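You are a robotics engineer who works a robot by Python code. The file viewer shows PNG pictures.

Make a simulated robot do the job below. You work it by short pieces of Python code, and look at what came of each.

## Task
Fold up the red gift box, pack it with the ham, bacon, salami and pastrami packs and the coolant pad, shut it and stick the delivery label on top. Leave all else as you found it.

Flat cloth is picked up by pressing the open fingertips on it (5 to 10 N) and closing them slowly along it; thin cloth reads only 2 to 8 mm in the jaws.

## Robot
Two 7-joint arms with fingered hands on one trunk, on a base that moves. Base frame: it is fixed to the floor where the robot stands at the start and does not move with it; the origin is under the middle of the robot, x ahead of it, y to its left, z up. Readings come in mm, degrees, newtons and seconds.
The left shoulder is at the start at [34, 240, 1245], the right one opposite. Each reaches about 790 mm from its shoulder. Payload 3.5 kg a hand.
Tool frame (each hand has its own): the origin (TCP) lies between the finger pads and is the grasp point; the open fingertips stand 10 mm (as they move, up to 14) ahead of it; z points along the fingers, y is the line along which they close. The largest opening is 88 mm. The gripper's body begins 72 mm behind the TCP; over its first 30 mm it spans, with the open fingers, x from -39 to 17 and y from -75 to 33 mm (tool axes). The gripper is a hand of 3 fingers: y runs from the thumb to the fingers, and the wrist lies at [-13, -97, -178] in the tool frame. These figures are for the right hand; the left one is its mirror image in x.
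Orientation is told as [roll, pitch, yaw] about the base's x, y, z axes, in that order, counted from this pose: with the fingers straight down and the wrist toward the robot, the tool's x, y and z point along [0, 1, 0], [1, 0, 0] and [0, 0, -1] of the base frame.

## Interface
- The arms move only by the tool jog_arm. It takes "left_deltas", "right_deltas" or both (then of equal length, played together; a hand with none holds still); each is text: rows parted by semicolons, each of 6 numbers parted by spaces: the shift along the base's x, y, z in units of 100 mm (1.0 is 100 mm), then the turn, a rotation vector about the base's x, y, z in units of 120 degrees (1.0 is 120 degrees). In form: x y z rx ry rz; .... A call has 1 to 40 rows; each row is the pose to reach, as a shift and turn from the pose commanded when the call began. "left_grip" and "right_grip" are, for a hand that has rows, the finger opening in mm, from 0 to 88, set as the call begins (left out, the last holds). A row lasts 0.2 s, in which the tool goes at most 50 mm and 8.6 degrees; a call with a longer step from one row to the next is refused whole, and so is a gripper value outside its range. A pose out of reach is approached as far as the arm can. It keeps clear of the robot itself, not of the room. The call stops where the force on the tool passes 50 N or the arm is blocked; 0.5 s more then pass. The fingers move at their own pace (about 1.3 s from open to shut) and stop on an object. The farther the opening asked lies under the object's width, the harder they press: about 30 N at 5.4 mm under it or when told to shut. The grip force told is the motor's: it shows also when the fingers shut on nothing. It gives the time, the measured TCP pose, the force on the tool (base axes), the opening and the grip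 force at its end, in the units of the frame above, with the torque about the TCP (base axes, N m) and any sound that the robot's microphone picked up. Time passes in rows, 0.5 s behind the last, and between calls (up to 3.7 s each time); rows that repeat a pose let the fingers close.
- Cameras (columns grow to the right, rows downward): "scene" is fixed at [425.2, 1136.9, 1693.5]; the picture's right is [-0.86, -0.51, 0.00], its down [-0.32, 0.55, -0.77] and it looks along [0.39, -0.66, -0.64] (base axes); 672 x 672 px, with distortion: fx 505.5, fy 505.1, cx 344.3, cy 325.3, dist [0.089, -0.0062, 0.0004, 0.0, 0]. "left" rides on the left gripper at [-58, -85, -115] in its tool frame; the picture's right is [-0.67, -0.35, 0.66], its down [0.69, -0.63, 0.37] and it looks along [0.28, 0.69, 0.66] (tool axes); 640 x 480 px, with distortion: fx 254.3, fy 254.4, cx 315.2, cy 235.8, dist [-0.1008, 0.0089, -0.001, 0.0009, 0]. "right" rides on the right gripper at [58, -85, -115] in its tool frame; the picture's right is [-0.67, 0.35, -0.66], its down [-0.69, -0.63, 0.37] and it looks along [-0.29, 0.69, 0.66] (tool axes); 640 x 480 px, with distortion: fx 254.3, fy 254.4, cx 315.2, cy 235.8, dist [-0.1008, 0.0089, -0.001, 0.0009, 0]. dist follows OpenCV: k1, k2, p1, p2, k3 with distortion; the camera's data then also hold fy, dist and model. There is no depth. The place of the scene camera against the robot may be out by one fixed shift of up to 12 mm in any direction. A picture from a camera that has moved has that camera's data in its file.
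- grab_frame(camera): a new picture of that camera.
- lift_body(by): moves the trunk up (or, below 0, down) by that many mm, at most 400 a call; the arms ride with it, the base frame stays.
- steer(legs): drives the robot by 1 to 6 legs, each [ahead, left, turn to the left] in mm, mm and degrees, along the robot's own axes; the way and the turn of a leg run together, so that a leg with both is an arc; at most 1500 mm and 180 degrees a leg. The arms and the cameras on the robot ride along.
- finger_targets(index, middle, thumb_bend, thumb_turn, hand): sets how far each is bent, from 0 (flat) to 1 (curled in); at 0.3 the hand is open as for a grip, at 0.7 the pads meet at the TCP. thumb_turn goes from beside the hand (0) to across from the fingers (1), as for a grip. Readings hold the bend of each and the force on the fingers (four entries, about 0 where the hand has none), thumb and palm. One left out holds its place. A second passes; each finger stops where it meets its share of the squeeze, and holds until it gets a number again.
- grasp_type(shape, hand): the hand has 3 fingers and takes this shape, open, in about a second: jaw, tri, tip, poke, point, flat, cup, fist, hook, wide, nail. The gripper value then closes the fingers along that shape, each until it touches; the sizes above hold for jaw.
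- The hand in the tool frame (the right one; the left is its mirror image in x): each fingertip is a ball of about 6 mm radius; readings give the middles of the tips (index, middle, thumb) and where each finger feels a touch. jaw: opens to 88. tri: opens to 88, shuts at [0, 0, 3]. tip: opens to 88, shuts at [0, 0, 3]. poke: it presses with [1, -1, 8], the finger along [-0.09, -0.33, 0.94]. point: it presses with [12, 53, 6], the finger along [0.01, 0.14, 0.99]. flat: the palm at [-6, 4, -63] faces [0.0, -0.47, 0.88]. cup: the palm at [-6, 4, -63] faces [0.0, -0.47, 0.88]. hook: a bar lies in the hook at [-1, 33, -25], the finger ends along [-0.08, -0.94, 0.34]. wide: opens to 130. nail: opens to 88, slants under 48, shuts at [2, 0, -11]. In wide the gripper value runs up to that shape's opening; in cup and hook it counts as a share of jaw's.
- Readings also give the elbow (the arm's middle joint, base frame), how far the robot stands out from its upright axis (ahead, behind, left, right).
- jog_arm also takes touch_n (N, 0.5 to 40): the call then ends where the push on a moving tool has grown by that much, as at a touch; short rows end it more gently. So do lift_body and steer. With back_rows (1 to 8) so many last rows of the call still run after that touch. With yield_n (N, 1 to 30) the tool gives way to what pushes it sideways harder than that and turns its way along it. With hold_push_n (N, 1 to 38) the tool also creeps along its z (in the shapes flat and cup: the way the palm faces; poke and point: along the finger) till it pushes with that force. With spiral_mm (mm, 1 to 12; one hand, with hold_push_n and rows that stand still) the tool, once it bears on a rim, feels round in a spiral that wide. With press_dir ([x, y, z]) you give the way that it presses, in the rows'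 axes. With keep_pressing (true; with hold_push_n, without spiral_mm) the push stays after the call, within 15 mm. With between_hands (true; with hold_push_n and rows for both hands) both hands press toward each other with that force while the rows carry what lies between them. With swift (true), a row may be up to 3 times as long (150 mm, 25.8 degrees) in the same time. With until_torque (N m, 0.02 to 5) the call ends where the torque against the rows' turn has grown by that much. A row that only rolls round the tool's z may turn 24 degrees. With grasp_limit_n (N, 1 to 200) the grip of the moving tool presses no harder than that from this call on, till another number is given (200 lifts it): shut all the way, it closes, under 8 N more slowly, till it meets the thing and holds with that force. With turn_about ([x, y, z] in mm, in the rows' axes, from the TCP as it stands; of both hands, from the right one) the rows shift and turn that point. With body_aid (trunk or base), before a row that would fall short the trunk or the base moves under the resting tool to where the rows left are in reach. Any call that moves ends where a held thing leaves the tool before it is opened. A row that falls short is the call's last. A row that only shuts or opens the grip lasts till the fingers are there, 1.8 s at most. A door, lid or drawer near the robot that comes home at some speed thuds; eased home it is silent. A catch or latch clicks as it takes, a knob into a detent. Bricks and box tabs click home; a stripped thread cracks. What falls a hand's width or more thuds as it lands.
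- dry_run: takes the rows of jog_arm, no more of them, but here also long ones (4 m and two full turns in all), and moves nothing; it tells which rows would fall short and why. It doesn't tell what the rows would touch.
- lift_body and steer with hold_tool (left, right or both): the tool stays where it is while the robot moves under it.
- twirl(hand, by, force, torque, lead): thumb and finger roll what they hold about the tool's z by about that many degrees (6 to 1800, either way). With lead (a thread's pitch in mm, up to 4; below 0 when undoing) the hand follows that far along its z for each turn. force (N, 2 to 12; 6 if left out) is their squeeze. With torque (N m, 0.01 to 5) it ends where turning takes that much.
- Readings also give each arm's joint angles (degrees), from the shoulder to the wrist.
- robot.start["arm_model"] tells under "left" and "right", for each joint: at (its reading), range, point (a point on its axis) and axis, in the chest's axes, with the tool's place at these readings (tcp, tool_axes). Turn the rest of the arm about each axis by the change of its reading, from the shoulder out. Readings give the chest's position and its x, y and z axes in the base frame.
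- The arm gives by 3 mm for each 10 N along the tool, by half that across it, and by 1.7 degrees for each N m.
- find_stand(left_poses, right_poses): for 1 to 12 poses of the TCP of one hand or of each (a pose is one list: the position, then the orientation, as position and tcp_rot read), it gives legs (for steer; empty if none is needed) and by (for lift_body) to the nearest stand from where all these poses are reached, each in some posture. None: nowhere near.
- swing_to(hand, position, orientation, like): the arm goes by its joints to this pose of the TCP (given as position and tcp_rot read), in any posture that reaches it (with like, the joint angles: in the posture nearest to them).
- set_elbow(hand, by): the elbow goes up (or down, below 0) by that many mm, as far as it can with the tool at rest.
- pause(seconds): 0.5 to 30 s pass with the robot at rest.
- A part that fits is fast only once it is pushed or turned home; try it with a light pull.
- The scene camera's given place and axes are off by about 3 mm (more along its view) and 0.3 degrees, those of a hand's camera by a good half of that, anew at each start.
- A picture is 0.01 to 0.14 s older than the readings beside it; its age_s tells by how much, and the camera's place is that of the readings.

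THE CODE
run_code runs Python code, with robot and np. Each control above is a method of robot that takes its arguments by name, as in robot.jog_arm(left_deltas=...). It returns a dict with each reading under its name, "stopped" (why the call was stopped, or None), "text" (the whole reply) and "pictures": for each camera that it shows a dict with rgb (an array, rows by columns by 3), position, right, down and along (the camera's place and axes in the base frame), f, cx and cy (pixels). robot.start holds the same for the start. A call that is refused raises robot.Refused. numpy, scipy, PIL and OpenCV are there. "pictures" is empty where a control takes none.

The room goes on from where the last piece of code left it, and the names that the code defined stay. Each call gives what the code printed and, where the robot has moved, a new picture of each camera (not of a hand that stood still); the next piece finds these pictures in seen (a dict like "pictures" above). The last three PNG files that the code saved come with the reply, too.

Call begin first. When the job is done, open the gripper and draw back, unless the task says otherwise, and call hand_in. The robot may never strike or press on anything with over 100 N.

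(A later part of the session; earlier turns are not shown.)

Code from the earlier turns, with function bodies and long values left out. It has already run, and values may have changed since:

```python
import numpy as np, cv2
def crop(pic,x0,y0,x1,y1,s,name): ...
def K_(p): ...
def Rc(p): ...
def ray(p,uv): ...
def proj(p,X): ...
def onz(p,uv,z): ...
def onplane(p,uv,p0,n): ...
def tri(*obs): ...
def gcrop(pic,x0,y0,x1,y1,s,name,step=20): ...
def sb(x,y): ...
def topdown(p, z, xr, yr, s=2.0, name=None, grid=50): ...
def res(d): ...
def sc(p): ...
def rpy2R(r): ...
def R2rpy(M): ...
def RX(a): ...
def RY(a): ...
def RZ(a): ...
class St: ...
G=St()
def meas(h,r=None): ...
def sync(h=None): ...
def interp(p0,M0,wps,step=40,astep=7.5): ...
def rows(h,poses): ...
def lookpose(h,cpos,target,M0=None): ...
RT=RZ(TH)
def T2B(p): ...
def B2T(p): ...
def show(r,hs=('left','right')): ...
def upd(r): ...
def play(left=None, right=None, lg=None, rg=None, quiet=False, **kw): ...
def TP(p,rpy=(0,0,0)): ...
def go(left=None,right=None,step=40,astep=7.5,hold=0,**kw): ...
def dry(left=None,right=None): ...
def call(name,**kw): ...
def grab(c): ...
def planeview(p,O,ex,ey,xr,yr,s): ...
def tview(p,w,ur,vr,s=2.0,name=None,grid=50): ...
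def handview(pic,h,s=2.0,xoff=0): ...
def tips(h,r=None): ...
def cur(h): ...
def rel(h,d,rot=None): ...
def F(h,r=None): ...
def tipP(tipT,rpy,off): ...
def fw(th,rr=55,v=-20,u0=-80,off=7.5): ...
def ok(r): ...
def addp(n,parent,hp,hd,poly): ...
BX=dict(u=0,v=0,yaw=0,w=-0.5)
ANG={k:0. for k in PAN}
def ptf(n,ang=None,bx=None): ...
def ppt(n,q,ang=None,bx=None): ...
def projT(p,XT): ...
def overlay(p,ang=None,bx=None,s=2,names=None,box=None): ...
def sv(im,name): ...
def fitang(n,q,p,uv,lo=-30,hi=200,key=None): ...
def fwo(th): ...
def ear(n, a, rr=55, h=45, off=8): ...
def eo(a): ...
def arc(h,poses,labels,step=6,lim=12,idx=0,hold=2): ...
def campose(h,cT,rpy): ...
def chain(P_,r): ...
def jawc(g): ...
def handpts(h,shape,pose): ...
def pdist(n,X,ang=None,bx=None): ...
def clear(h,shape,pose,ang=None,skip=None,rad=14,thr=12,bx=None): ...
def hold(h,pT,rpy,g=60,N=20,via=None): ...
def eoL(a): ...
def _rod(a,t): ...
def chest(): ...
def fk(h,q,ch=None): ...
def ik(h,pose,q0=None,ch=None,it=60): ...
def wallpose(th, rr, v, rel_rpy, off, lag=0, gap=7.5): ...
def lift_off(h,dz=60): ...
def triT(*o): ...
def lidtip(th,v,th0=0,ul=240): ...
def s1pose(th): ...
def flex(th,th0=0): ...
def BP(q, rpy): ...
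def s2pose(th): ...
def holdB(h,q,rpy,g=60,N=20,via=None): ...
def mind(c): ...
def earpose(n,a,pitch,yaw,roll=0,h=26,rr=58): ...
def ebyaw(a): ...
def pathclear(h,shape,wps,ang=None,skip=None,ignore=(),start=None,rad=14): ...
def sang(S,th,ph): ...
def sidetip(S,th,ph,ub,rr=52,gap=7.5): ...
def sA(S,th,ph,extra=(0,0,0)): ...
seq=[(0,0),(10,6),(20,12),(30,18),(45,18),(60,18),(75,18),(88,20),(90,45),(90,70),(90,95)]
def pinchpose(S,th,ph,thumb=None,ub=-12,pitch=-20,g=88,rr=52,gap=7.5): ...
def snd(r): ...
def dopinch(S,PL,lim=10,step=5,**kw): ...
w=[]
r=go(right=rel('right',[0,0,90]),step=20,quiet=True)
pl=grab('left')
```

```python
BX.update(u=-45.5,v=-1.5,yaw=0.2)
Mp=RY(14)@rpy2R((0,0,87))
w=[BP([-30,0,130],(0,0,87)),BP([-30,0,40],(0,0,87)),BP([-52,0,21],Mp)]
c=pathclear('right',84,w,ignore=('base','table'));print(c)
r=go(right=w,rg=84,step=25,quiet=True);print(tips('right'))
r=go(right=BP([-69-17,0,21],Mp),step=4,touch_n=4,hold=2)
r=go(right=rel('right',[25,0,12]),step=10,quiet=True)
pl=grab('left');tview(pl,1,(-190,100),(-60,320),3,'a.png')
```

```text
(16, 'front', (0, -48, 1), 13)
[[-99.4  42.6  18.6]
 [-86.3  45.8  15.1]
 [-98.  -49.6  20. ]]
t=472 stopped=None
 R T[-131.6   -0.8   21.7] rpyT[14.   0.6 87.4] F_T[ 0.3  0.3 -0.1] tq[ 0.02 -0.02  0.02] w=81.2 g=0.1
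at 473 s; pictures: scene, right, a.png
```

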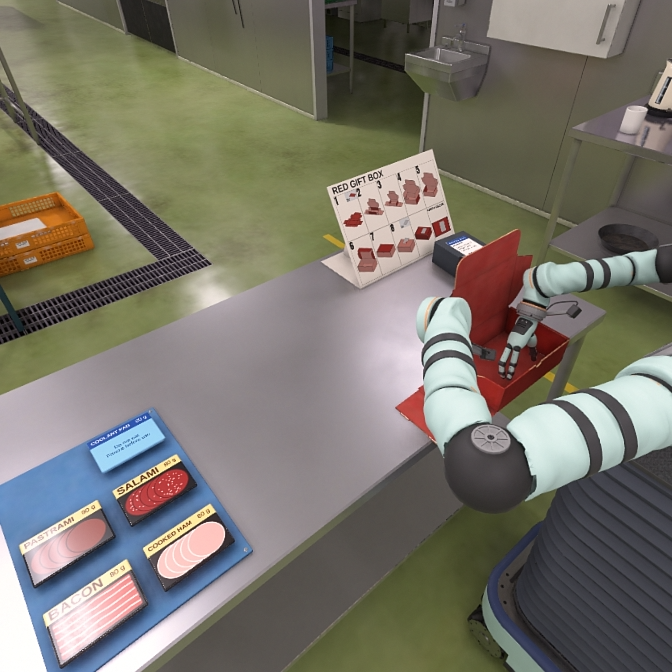

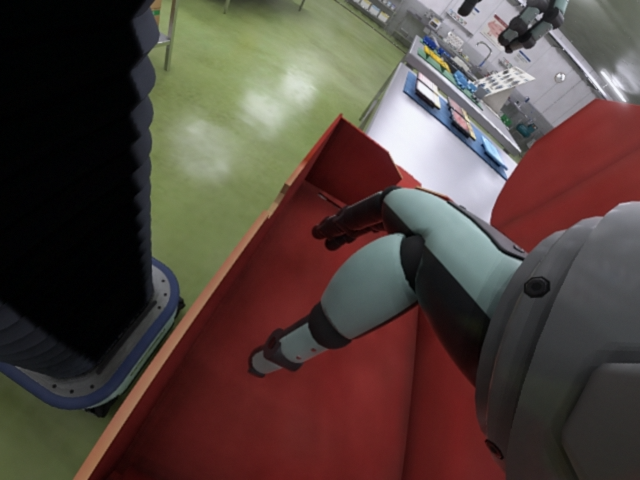

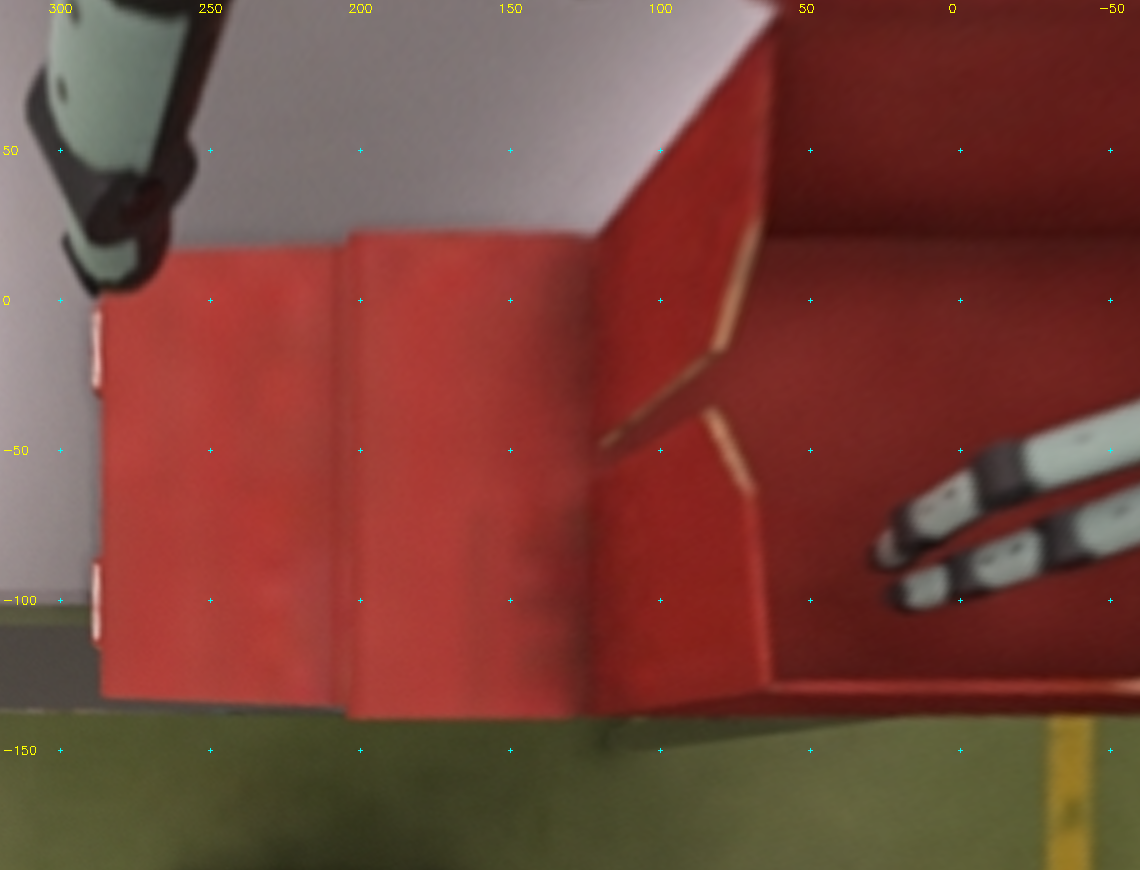

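```python
BX.update(u=-59,v=1,yaw=-0.1)
good=holdB('right',(5,-45),(0,0,78),g=60,N=20,via=[BP([-20,-20,40],(0,0,82))])
upd(robot.grasp_type(shape='flat',hand='left'))
r=go(left=G.cmd['left'],hold=6,quiet=True);print(r['left_fingertips'])
w=[sA('L',0,0,(-50,30,120)),sA('L',0,0,(-50,30,-10)),sA('L',0,0,(0,0,-10))]
c=pathclear('left','flat',w);print(c)
dry(left=w+[sA('L',*x) for x in seq])
if good and c[0]>5:
    r=go(left=w[:2],step=30,quiet=True)
    if ok(r): r=go(left=w[2],step=8,touch_n=3)
    S1=seq[:6]
    good=ok(r) and arc('left',[sA('L',*x) for x in S1],S1,idx=1,lim=6,step=8)
pr=grab('right');sv(overlay(pr,sang('L',60,18)),'a.png')
```

```text
t=479 stopped=None
 R T[-53.  -43.    9.9] rpyT[-0.5 -0.5 78.5] F_T[-0.9 -1.7 21. ] tq[ 0.16 -0.08  0.08] w=62.4 g=3.6
  | right_touch: [-, [-6.3, 35.2, 10.0], [3.7, -41.7, 9.1]]
[[-51.   -6.8   7.5]
 [-35.9 -11.1   6.3]
 [-60.3 -79.4   6.6]] [-233.  -368.9  212.7]
[[-10.1, 80.2, -20.8], [9.2, 89.4, -16.4], [-33.5, 47.8, -39.4]]
(8, 'inL', (-8, 65, -38), 20)
every row is in reach
t=488 stopped=None
 L T[-160.5  303.4  -83.9] rpyT[  0.2 -38.3 -55.1] F_T[-0.3 -0.3  0.5] tq[ 0.   -0.01  0.  ] w=80.5 g=0.1
  | right_touch: [[8.3, 35.1, 9.3], [-6.5, 35.8, 8.9], [2.5, -33.1, 9.8]]
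(0, 0) tip [-120.   259.9   -5.5] F [ 0.1  0.2 -0. ] touch None  
(10, 6) tip [-119.   258.1   21.3] F [-0.4 -0.  -0.1] touch [None, [4.3, 92.7, -21.2], None]  
(20, 12) tip [-118.9  250.3   51.4] F [-0.4 -0.1 -1.2] touch [None, [6.5, 96.1, -16.3], None]  
(30, 18) tip [-114.3  236.9   78.5] F [-0.4  0.3 -1. ] touch [None, [5.4, 95.1, -15.3], None]  
(45, 18) tip [-96.2 212.7 101.9] F [-0.2  0.9 -0.6] touch [None, [6.1, 95.1, -16.7], None]  
(60, 18) tip [-84.8 185.3 130. ] F [ 0.1  0.9 -0.2] touch [None, [5.9, 98.3, -19.9], None]
at 497 s; pictures: scene, right, left, a.png
```

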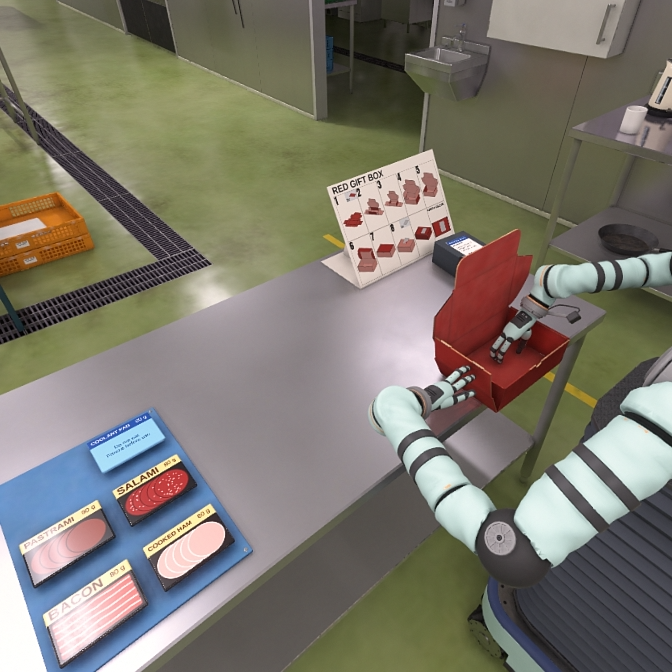

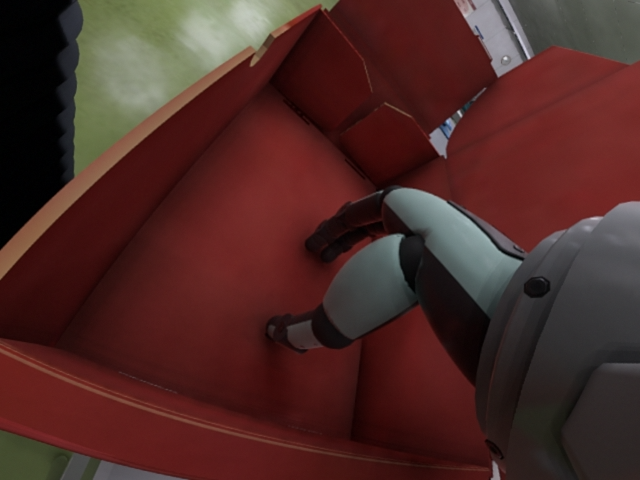

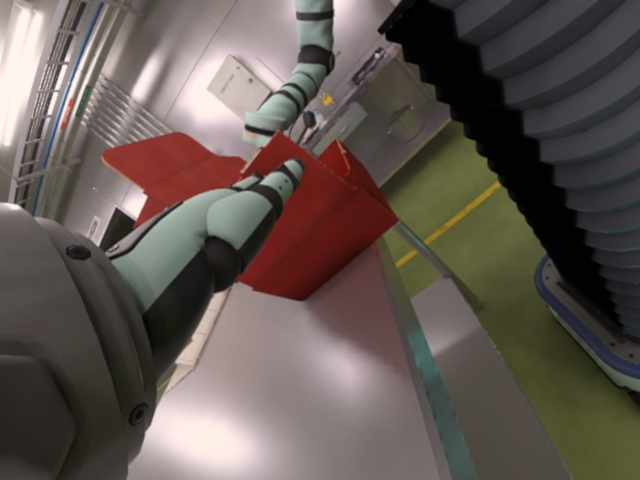

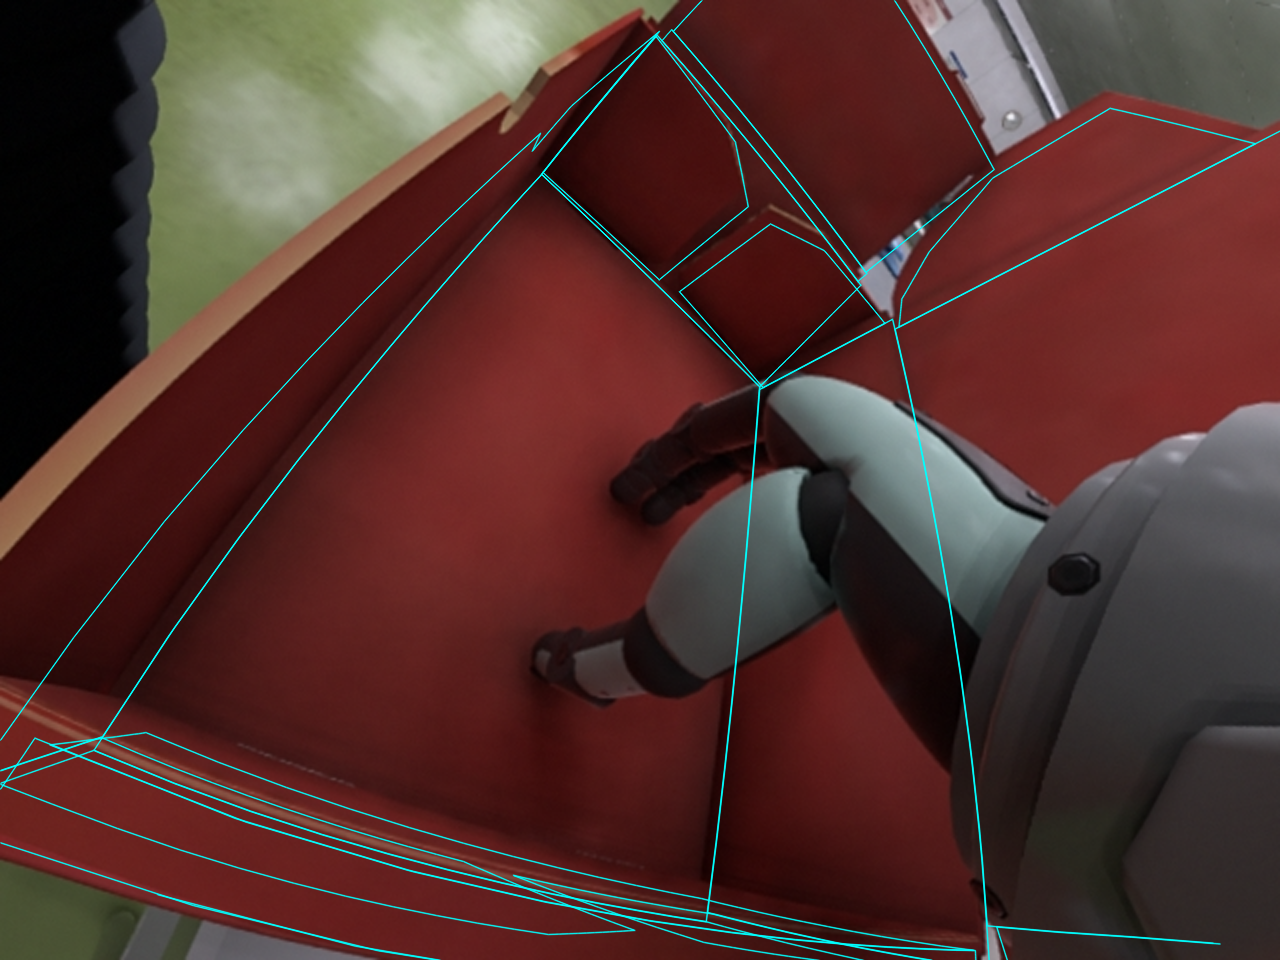

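```python
BX.update(u=-60);ANG['front']=88
S2=[(75,18),(88,20),(90,35),(90,50),(90,70),(90,85),(90,100)]
good=arc('left',[sA('L',*x) for x in S2],S2,idx=1,lim=6,step=7)
pr=grab('right');sv(overlay(pr,sang('L',90,100)),'a.png')
if good:
    r=go(left=[sA('L',*x) for x in [(90,80),(86,60),(78,45),(68,35),(55,25),(42,20)]],step=10,hold=2)
    r=go(left=rel('left',[0,50,50]),step=25,quiet=True)
    upd(robot.grasp_type(shape='jaw',hand='left'))
pr=grab('right');sv(overlay(pr,sang('L',64,62)),'b.png')
```

```text
(75, 18) tip [-84.3 150.2 133.1] F [ 0.   0.6 -0.2] touch [None, [6.1, 94.9, -13.8], None]  
(88, 20) tip [-85.4 117.1 136.4] F [-0.   1.  -0.1] touch [None, [6.6, 94.0, -14.3], None]  
(90, 35) tip [-84.6  95.3 137. ] F [-0.   1.1  1.2] touch [None, [7.7, 96.8, -19.3], None]  
(90, 50) tip [-86.6  86.4 123.7] F [0.1 0.7 2.2] touch [None, [8.7, 91.0, -11.4], None]  
(90, 70) tip [-85.3  75.1 107.6] F [-0.   0.3  2.1] touch [None, [8.4, 90.0, -11.4], None]  
(90, 85) tip [-84.2  68.5  97.1] F [0.4 1.5 2. ] touch [None, [9.3, 89.4, -11.2], None]  
(90, 100) tip [-84.3  64.7  83.6] F [-0.2  1.3  2. ] touch [None, [8.6, 89.2, -12.0], None]  
t=510 stopped=None
 L T[-126.3  281.3   43.9] rpyT[  0.3 -28.5 -75.3] F_T[ 0.9 -0.   0. ] tq[-0.   -0.02 -0.02] w=80.5 g=0.2
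  | right_touch: [[8.9, 35.5, 9.4], [-7.5, 34.4, 8.6], [3.2, -33.8, 9.4]]
at 512 s; pictures: scene, left, a.png, b.png
```

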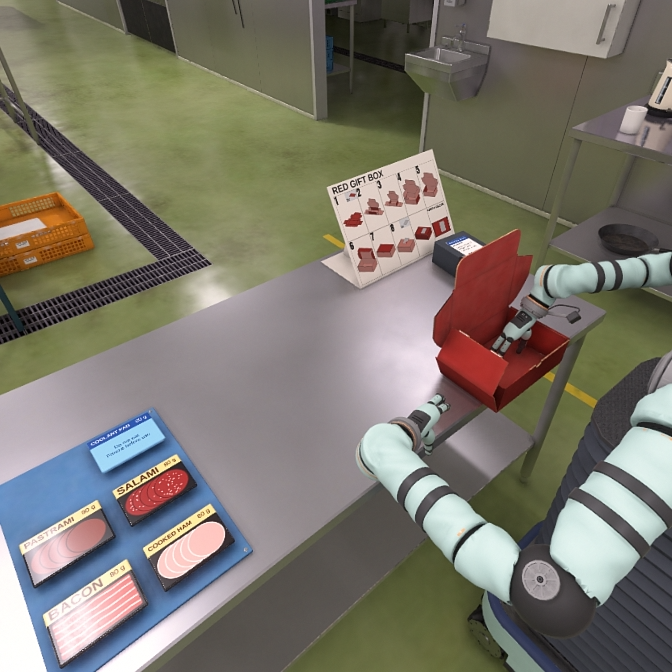

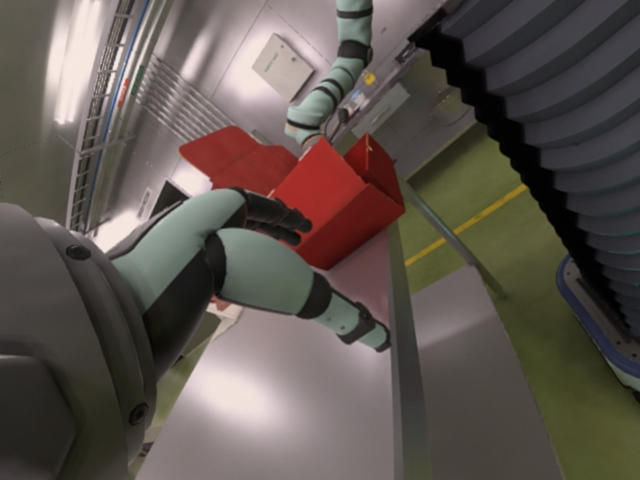

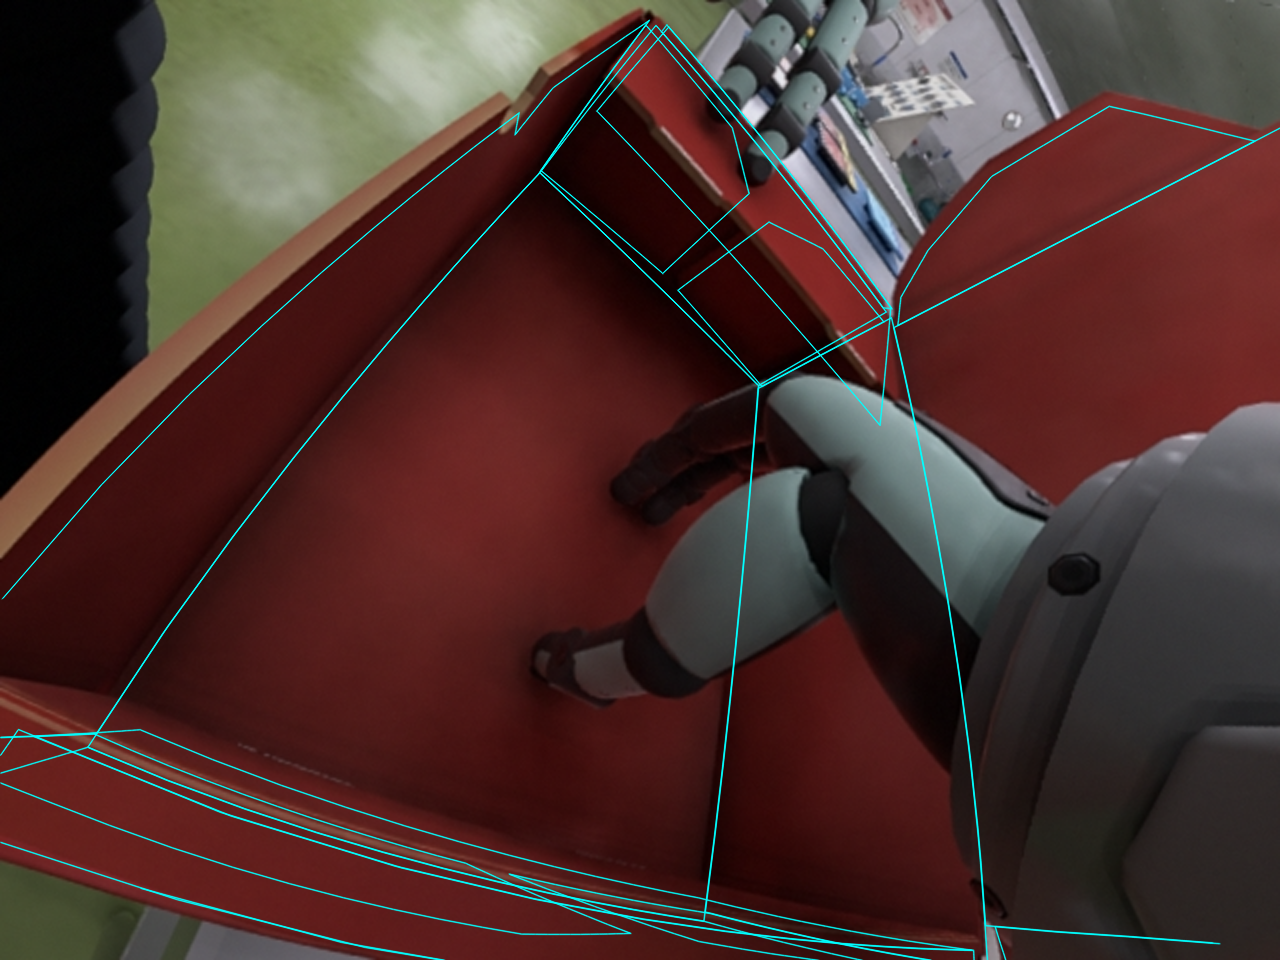

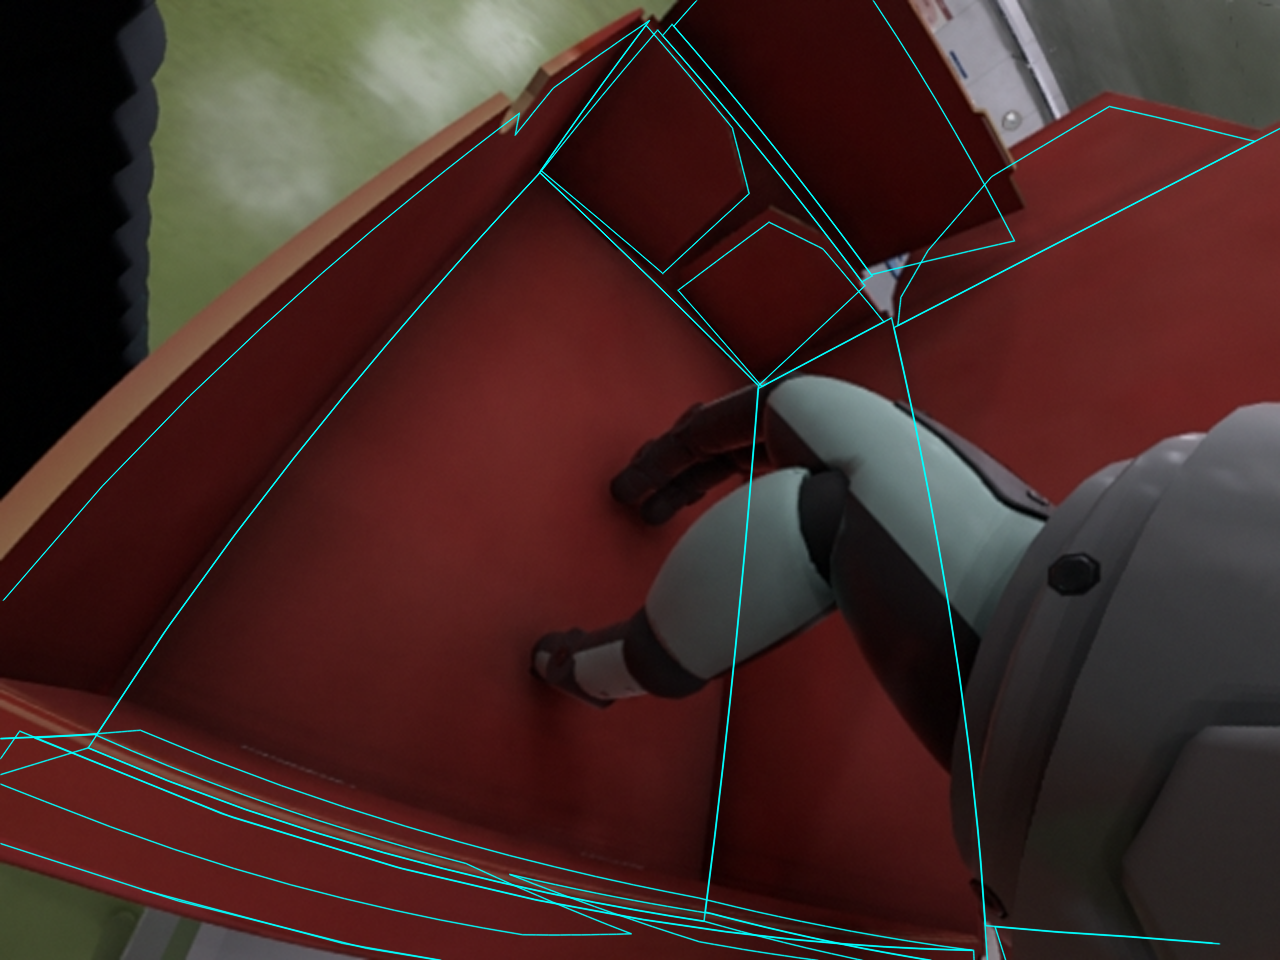

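```python
p0=pinchpose('L',56,50)[0];pre=(p0[0]+RT@[0,35,25],p0[1])
c=pathclear('left',88,[pre,p0],sang('L',62,60));print(c)
r=go(left=[pre,p0],step=20,quiet=True,lg=88)
PL2=[(70,62,None),(82,68,None),(89,78,None),(90,95,None),(90,108,(-14,48)),(90,125,(-11,38)),(90,142,(-10.5,32)),(90,156,(-11,30))]
good=ok(r) and dopinch('L',PL2)
pr=grab('right');sv(overlay(pr,sang('L',90,156)),'b.png');print(B2T(G.last['left_position']),B2T(G.last['left_elbow']))
```

```text
(18, 'inL', (-9, 50, 3), 8)
70 62 g 88/83.5 grip 0.0 F [0.1 0.3 0.2] ff [0.0, 0.4, 0.0, 0.0, 0.0, 0.0] [-75.2 119.9 125.2 -71.1 212.9  90.7]  
82 68 g 88/87.2 grip 0.1 F [0.2 0.4 0.1] ff [0.1, 0.6, 0.1, 0.1, 0.0, 0.0] [-76.6  91.3 117.8 -72.5 184.3  83.3]  
89 78 g 88/87.8 grip 0.0 F [0.  0.7 1.1] ff [0.1, 0.8, 0.1, 0.0, 0.0, 0.0] [-76.1  73.6 103.6 -72.  166.5  69.1]  
90 95 g 88/87.8 grip 0.1 F [0.4 0.5 1.4] ff [0.1, 1.4, 0.0, 0.0, 0.1, 0.0] [-77.5  68.5  87.9 -73.3 161.5  53.5]  
90 108 g 63/63.5 grip 0.0 F [0.1 0.4 1.3] ff [0.1, 1.2, 0.0, 0.0, 0.0, 0.0] [-76.8  66.8  75.2 -72.3 139.4  50.1]  
90 125 g 54/55.9 grip 0.1 F [-0.3  0.3  1.7] ff [1.0, 0.5, 0.1, 0.0, 0.0, 0.1] [-76.2  70.   58.8 -71.4 135.7  39.5]  
90 142 g 43/43.2 grip 4.7 F [ 0.8 -0.1  1.8] ff [0.9, 1.8, 0.1, 0.0, 3.0, 0.1] [-78.3  77.9  46.2 -73.1 130.9  35.3]  
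90 156 g 33/29.8 grip 3.0 F [0.2 3.2 2.3] ff [0.5, 1.6, 0.0, 0.1, 4.5, 0.0] [-77.   93.5  36.  -71.7 132.4  32.6]  
[-72.3 114.8  36.6] [-273.6  418.8  216.5]
at 528 s; pictures: scene, left, b.png
```

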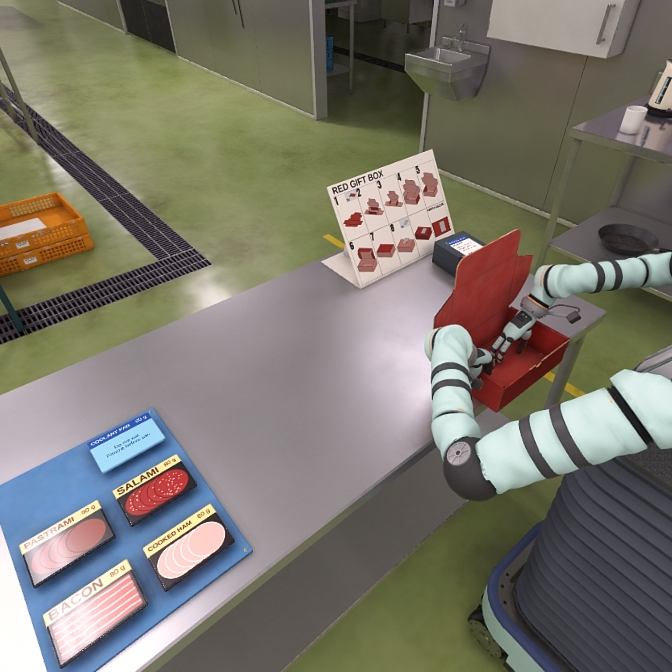

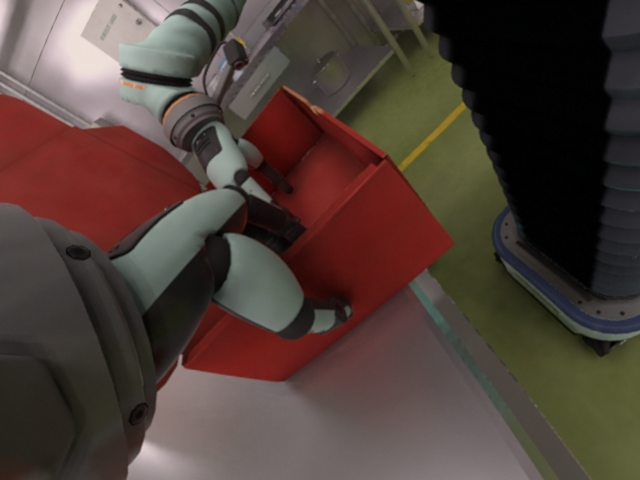

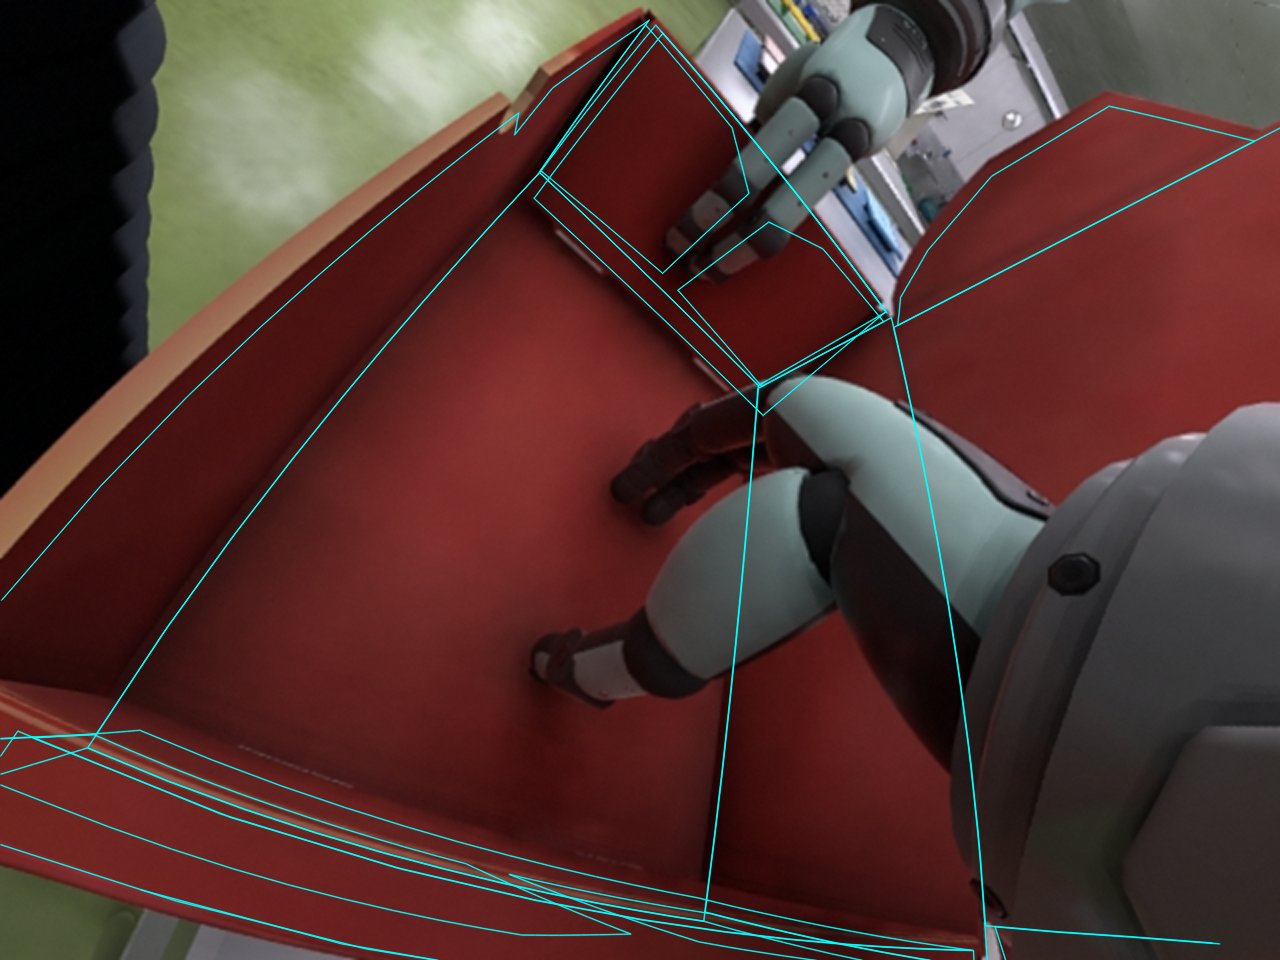

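```python
vv,ww=115.5,35.
for i,lim in enumerate((15,25,40,40,40,40,40)):
    r=go(left=BP([-12,vv,ww],(0,-3,-90)),lg=0,grasp_limit_n=lim,step=1.5,astep=2,hold=5,quiet=True)
    f=RT.T@np.array(r['left_mean force'])
    print(lim,'v %.1f w %.1f'%(vv,ww),'width',r['left_width'],'F',f,r['left_finger forces'],snd(r),tips('left')[[0,2],1])
    if not ok(r) or np.linalg.norm(f)>15: break
    if r['left_width']<10.8 and abs(f[1])<3 and i>3: break
    vv+=np.clip(f[1]*0.45+(0.8 if r['left_width']>11 else 0),-2.5,3);ww+=np.clip(f[2]*0.4,-2,2)
pr=grab('right');gcrop(pr,250,70,410,230,6,'b.png')
```

```text
15 v 115.5 w 35.0 width 23.0 F [-0.3  0.4 -0.4] [6.3, 4.6, 0.0, 0.1, 11.6, 0.0] [] [ 99.6 130.4]
25 v 116.5 w 34.9 width 19.8 F [0.4 1.4 0.2] [10.5, 7.6, 0.1, 0.0, 20.6, 0.0] [] [103.4 131.5]
40 v 117.9 w 34.9 width 14.9 F [-2.1  1.3 -0. ] [13.4, 7.2, 0.0, 0.0, 23.6, 0.1] [] [109.3 129.8]
40 v 119.3 w 34.9 width 13.5 F [ 0.5  2.7 -0.1] [11.7, 6.9, 0.1, 0.1, 21.9, 0.0] [] [110.2 130.6]
40 v 121.3 w 34.9 width 10.6 F [0.7 2.7 0.2] [13.1, 9.2, 0.1, 0.0, 24.7, 0.0] [] [115. 130.]
at 536 s; pictures: scene, left, b.png
```

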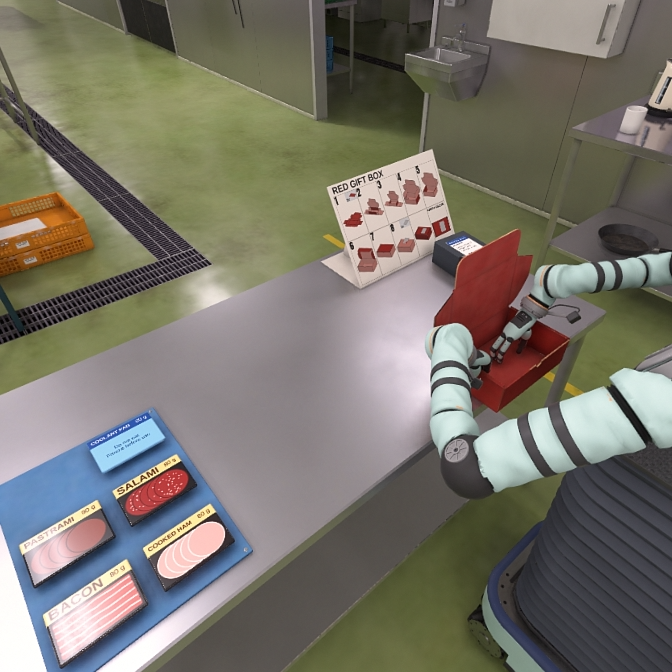

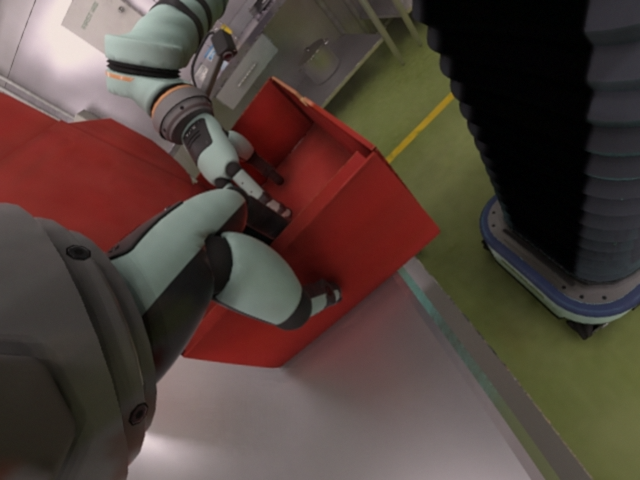

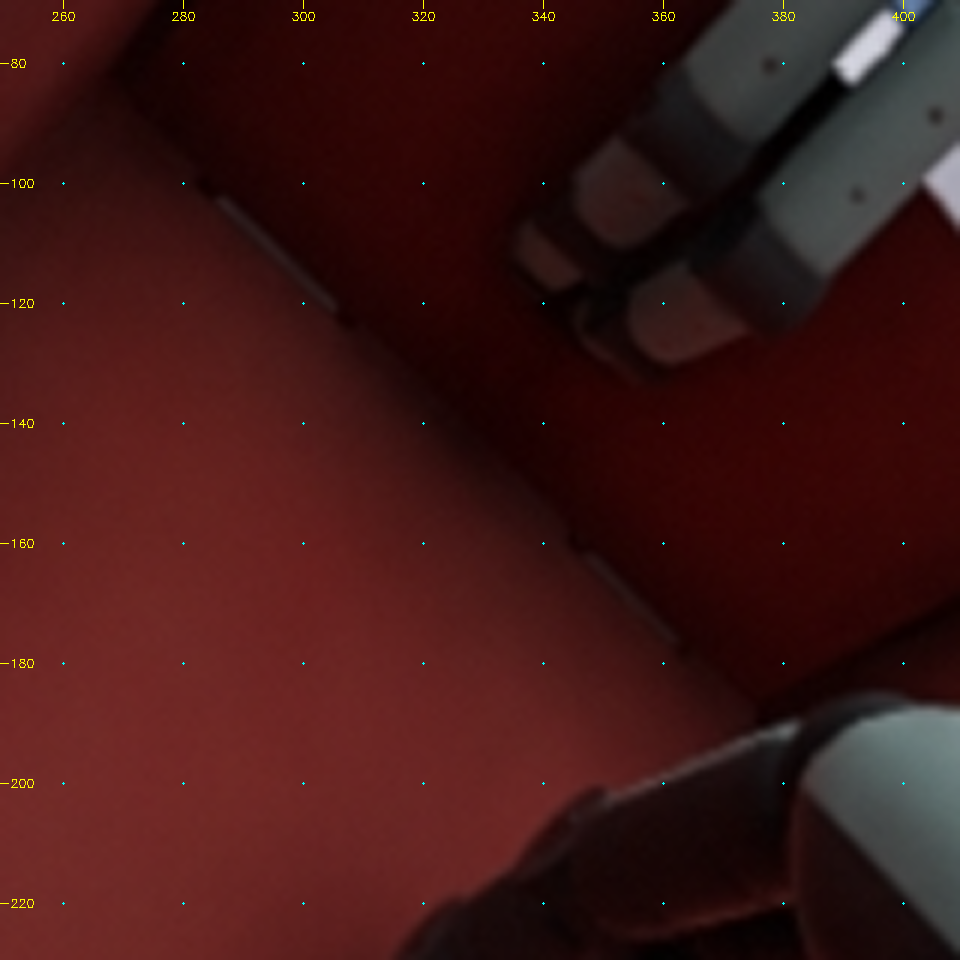

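```python
r=go(left=BP([-12,123.3,35],(0,-3,-90)),lg=0,step=1,hold=5);print(r['left_mean force'],snd(r))
r=go(left=BP([-12,123.3,31.5],(0,-3,-90)),step=1,hold=5);print(r['left_mean force'],snd(r))
r=go(left=BP([-12,121.5,33.5],(0,-3,-90)),lg=28,step=2,hold=5);print(r['left_finger forces'],snd(r))
pr=grab('right');gcrop(pr,250,70,410,230,6,'b.png')
```

```text
t=537 stopped=None
 L T[-73.8 123.7  35.5] rpyT[  0.1  -3.3 -90. ] F_T[-0.2 -1.8 -0.2] tq[-0.    0.04 -0.07] w=10.5 g=29.9
  | left_touch: [[-0.7, 6.9, 1.0], [7.9, 6.5, 0.9], [1.1, -3.7, 1.2]]
  | right_touch: [[8.8, 35.9, 8.6], [-7.7, 34.7, 9.2], [3.1, -34.9, 10.1]]
[-1.61, -0.89, 0.16] []
t=539 stopped=None
 L T[-73.5 123.7  35. ] rpyT[  0.2  -3.4 -89.9] F_T[-1.8 -1.5  4. ] tq[-0.03 -0.02 -0.07] w=10.5 g=30.6
  | left_touch: [[-1.2, 6.8, 1.2], [7.4, 6.8, 0.7], [1.4, -3.1, 1.5]]
  | right_touch: [[8.7, 36.7, 8.8], [-7.2, 35.1, 9.1], [2.9, -33.4, 9.2]]
[-2.19, -0.71, 4.39] []
t=541 stopped=None
 L T[-71.7 121.9  36.4] rpyT[  0.1  -3.3 -89.9] F_T[-0.4 -0.9  0.4] tq[0. 0. 0.] w=28.3 g=0.1
  | right_touch: [[8.8, 36.0, 8.8], [-6.7, 35.4, 8.9], [3.7, -34.5, 9.4]]
  | heard: click, click
[0.1, 0.0, 0.0, 0.0, 0.0, 0.0] ['heard: click, click']
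at 541 s; pictures: scene, left, b.png
```

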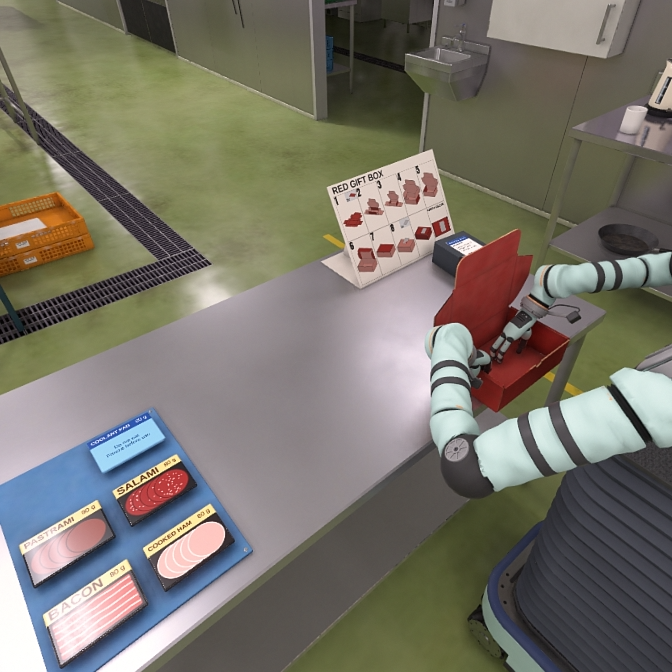

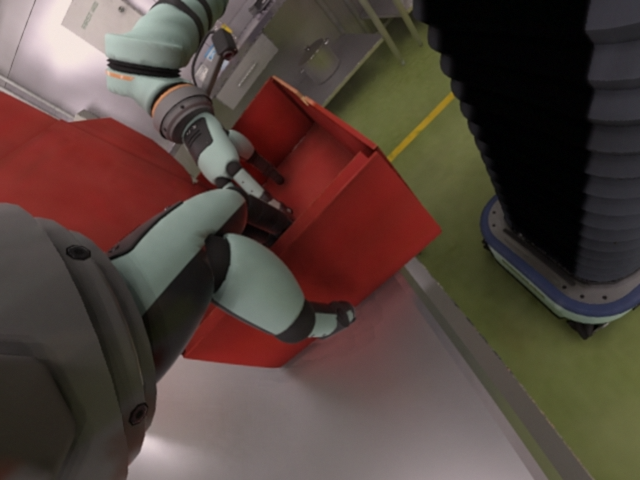

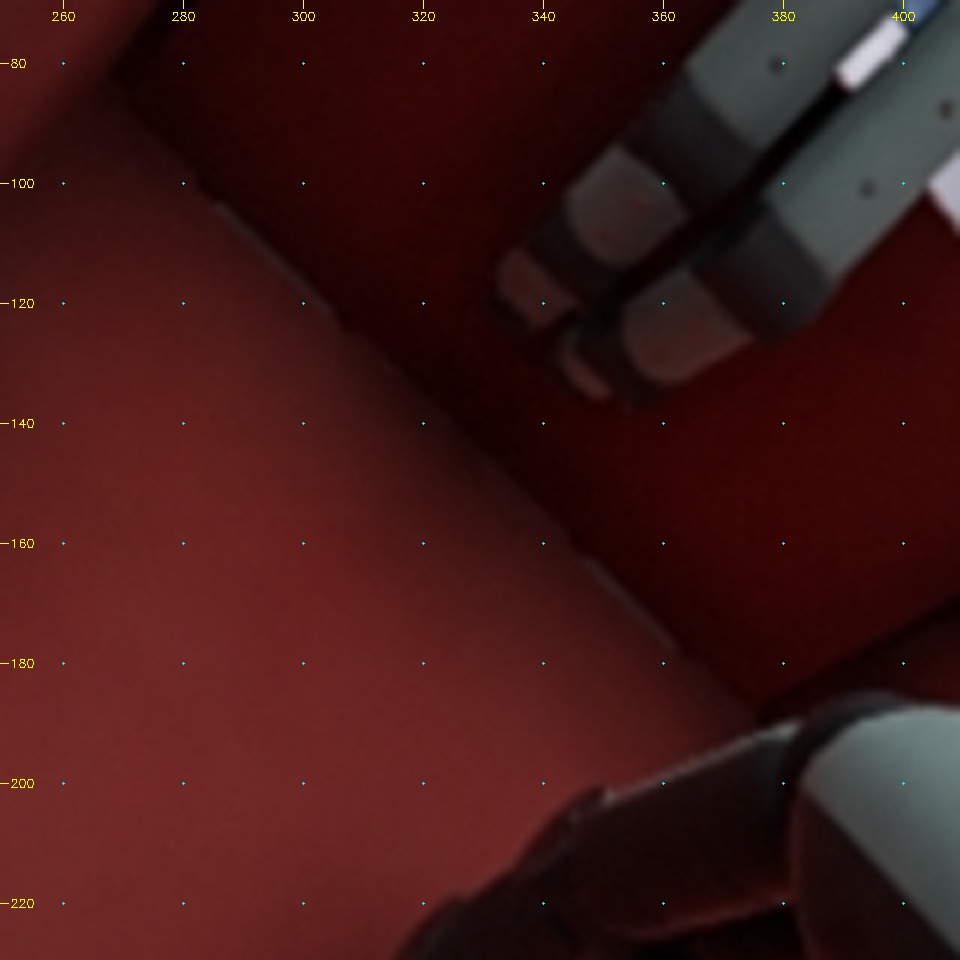

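```python
ANG.update(sideL=90,spL=90,inL=90,ebL=90,efL=90,back=88,front=88)
lift_off('right',110)
w=[BP([-12,-120.5,120],(0,-3,90)),BP([-12,-120.5,45],(0,-3,90))]
print(pathclear('right',36,w))
r=go(right=w[0],rg=36,quiet=True);r=go(right=w[1],step=15,touch_n=3)
r=go(left=BP([-12,121,45],(0,-3,-90)),step=10,quiet=True)
r=go(left=G.cmd['left'],right=G.cmd['right'],lg=0,rg=0,grasp_limit_n=12,hold=4)
BX.update(u=10)
r=go(left=BP([-12,121,46],(0,-3,-90)),right=BP([-12,-120.5,46],(0,-3,90)),step=8,hold=2)
r=go(left=G.cmd['left'],right=G.cmd['right'],lg=36,rg=36,hold=3,quiet=True)
r=go(left=rel('left',[0,0,90]),right=rel('right',[0,0,90]),step=20,quiet=True)
r=go(left=TP([-70,250,200],(0,0,-40)),right=TP([-70,-250,200],(0,0,40)),lg=88,rg=88)
pl=grab('left');pr=grab('right');sv(overlay(pl),'a.png');sv(overlay(pr),'b.png')
```

```text
(-4, 'spR', (0, -25, -1), 3)
t=547 stopped=None
 R T[ -72.2 -119.7   45.3] rpyT[-0.1 -3.1 90.1] F_T[ 0.4 -0.2  0.1] tq[ 0.01 -0.01  0.03] w=36.1 g=0.1
t=551 stopped=None
 L T[-72.  122.2  46.3] rpyT[  0.2  -3.2 -89.8] F_T[-0.9 -0.   0.4] tq[-0.01 -0.07 -0.06] w=8.8 g=11.9
 R T[ -72.2 -120.2   45.4] rpyT[-0.1 -3.1 90.1] F_T[-0.3 -1.2 -0.8] tq[-0.01  0.02  0.01] w=6.2 g=12.0
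  | left_touch: [[-4.5, 7.1, 1.6], [10.6, 7.3, 3.1], [-0.2, -3.0, 1.7]]
  | right_touch: [[4.9, 3.6, 3.4], [-8.6, 3.1, 3.0], [0.1, -6.3, 2.0]]
t=553 stopped=None
 L T[ -1.3 122.3  48.3] rpyT[ -0.   -3.1 -89.9] F_T[ 0.   0.9 -0.2] tq[-0.01 -0.01 -0.01] w=9.5 g=11.7
 R T[  -4.1 -120.5   45.4] rpyT[-0.1 -3.1 90.1] F_T[ 0.6 -1.3 -0.2] tq[0.   0.02 0.  ] w=5.5 g=12.1
  | left_touch: [[-5.5, 7.2, 2.1], [8.7, 6.9, 2.4], [-0.1, -2.6, 1.8]]
  | right_touch: [[6.2, 3.1, 4.0], [-8.7, 4.1, 2.0], [0.4, -5.8, 2.2]]
t=560 stopped=None
 L T[-70.4 250.  202.6] rpyT[  0.1  -0.2 -39.9] F_T[-0.1 -1.1  0.4] tq[ 0.   -0.01 -0.02] w=83.0 g=0.0
 R T[ -71.2 -250.7  201.6] rpyT[-0.3  0.2 40. ] F_T[-0.4 -0.1  0.2] tq[ 0.01  0.01 -0.01] w=80.2 g=0.1
at 560 s; pictures: scene, right, left, a.png, b.png
```

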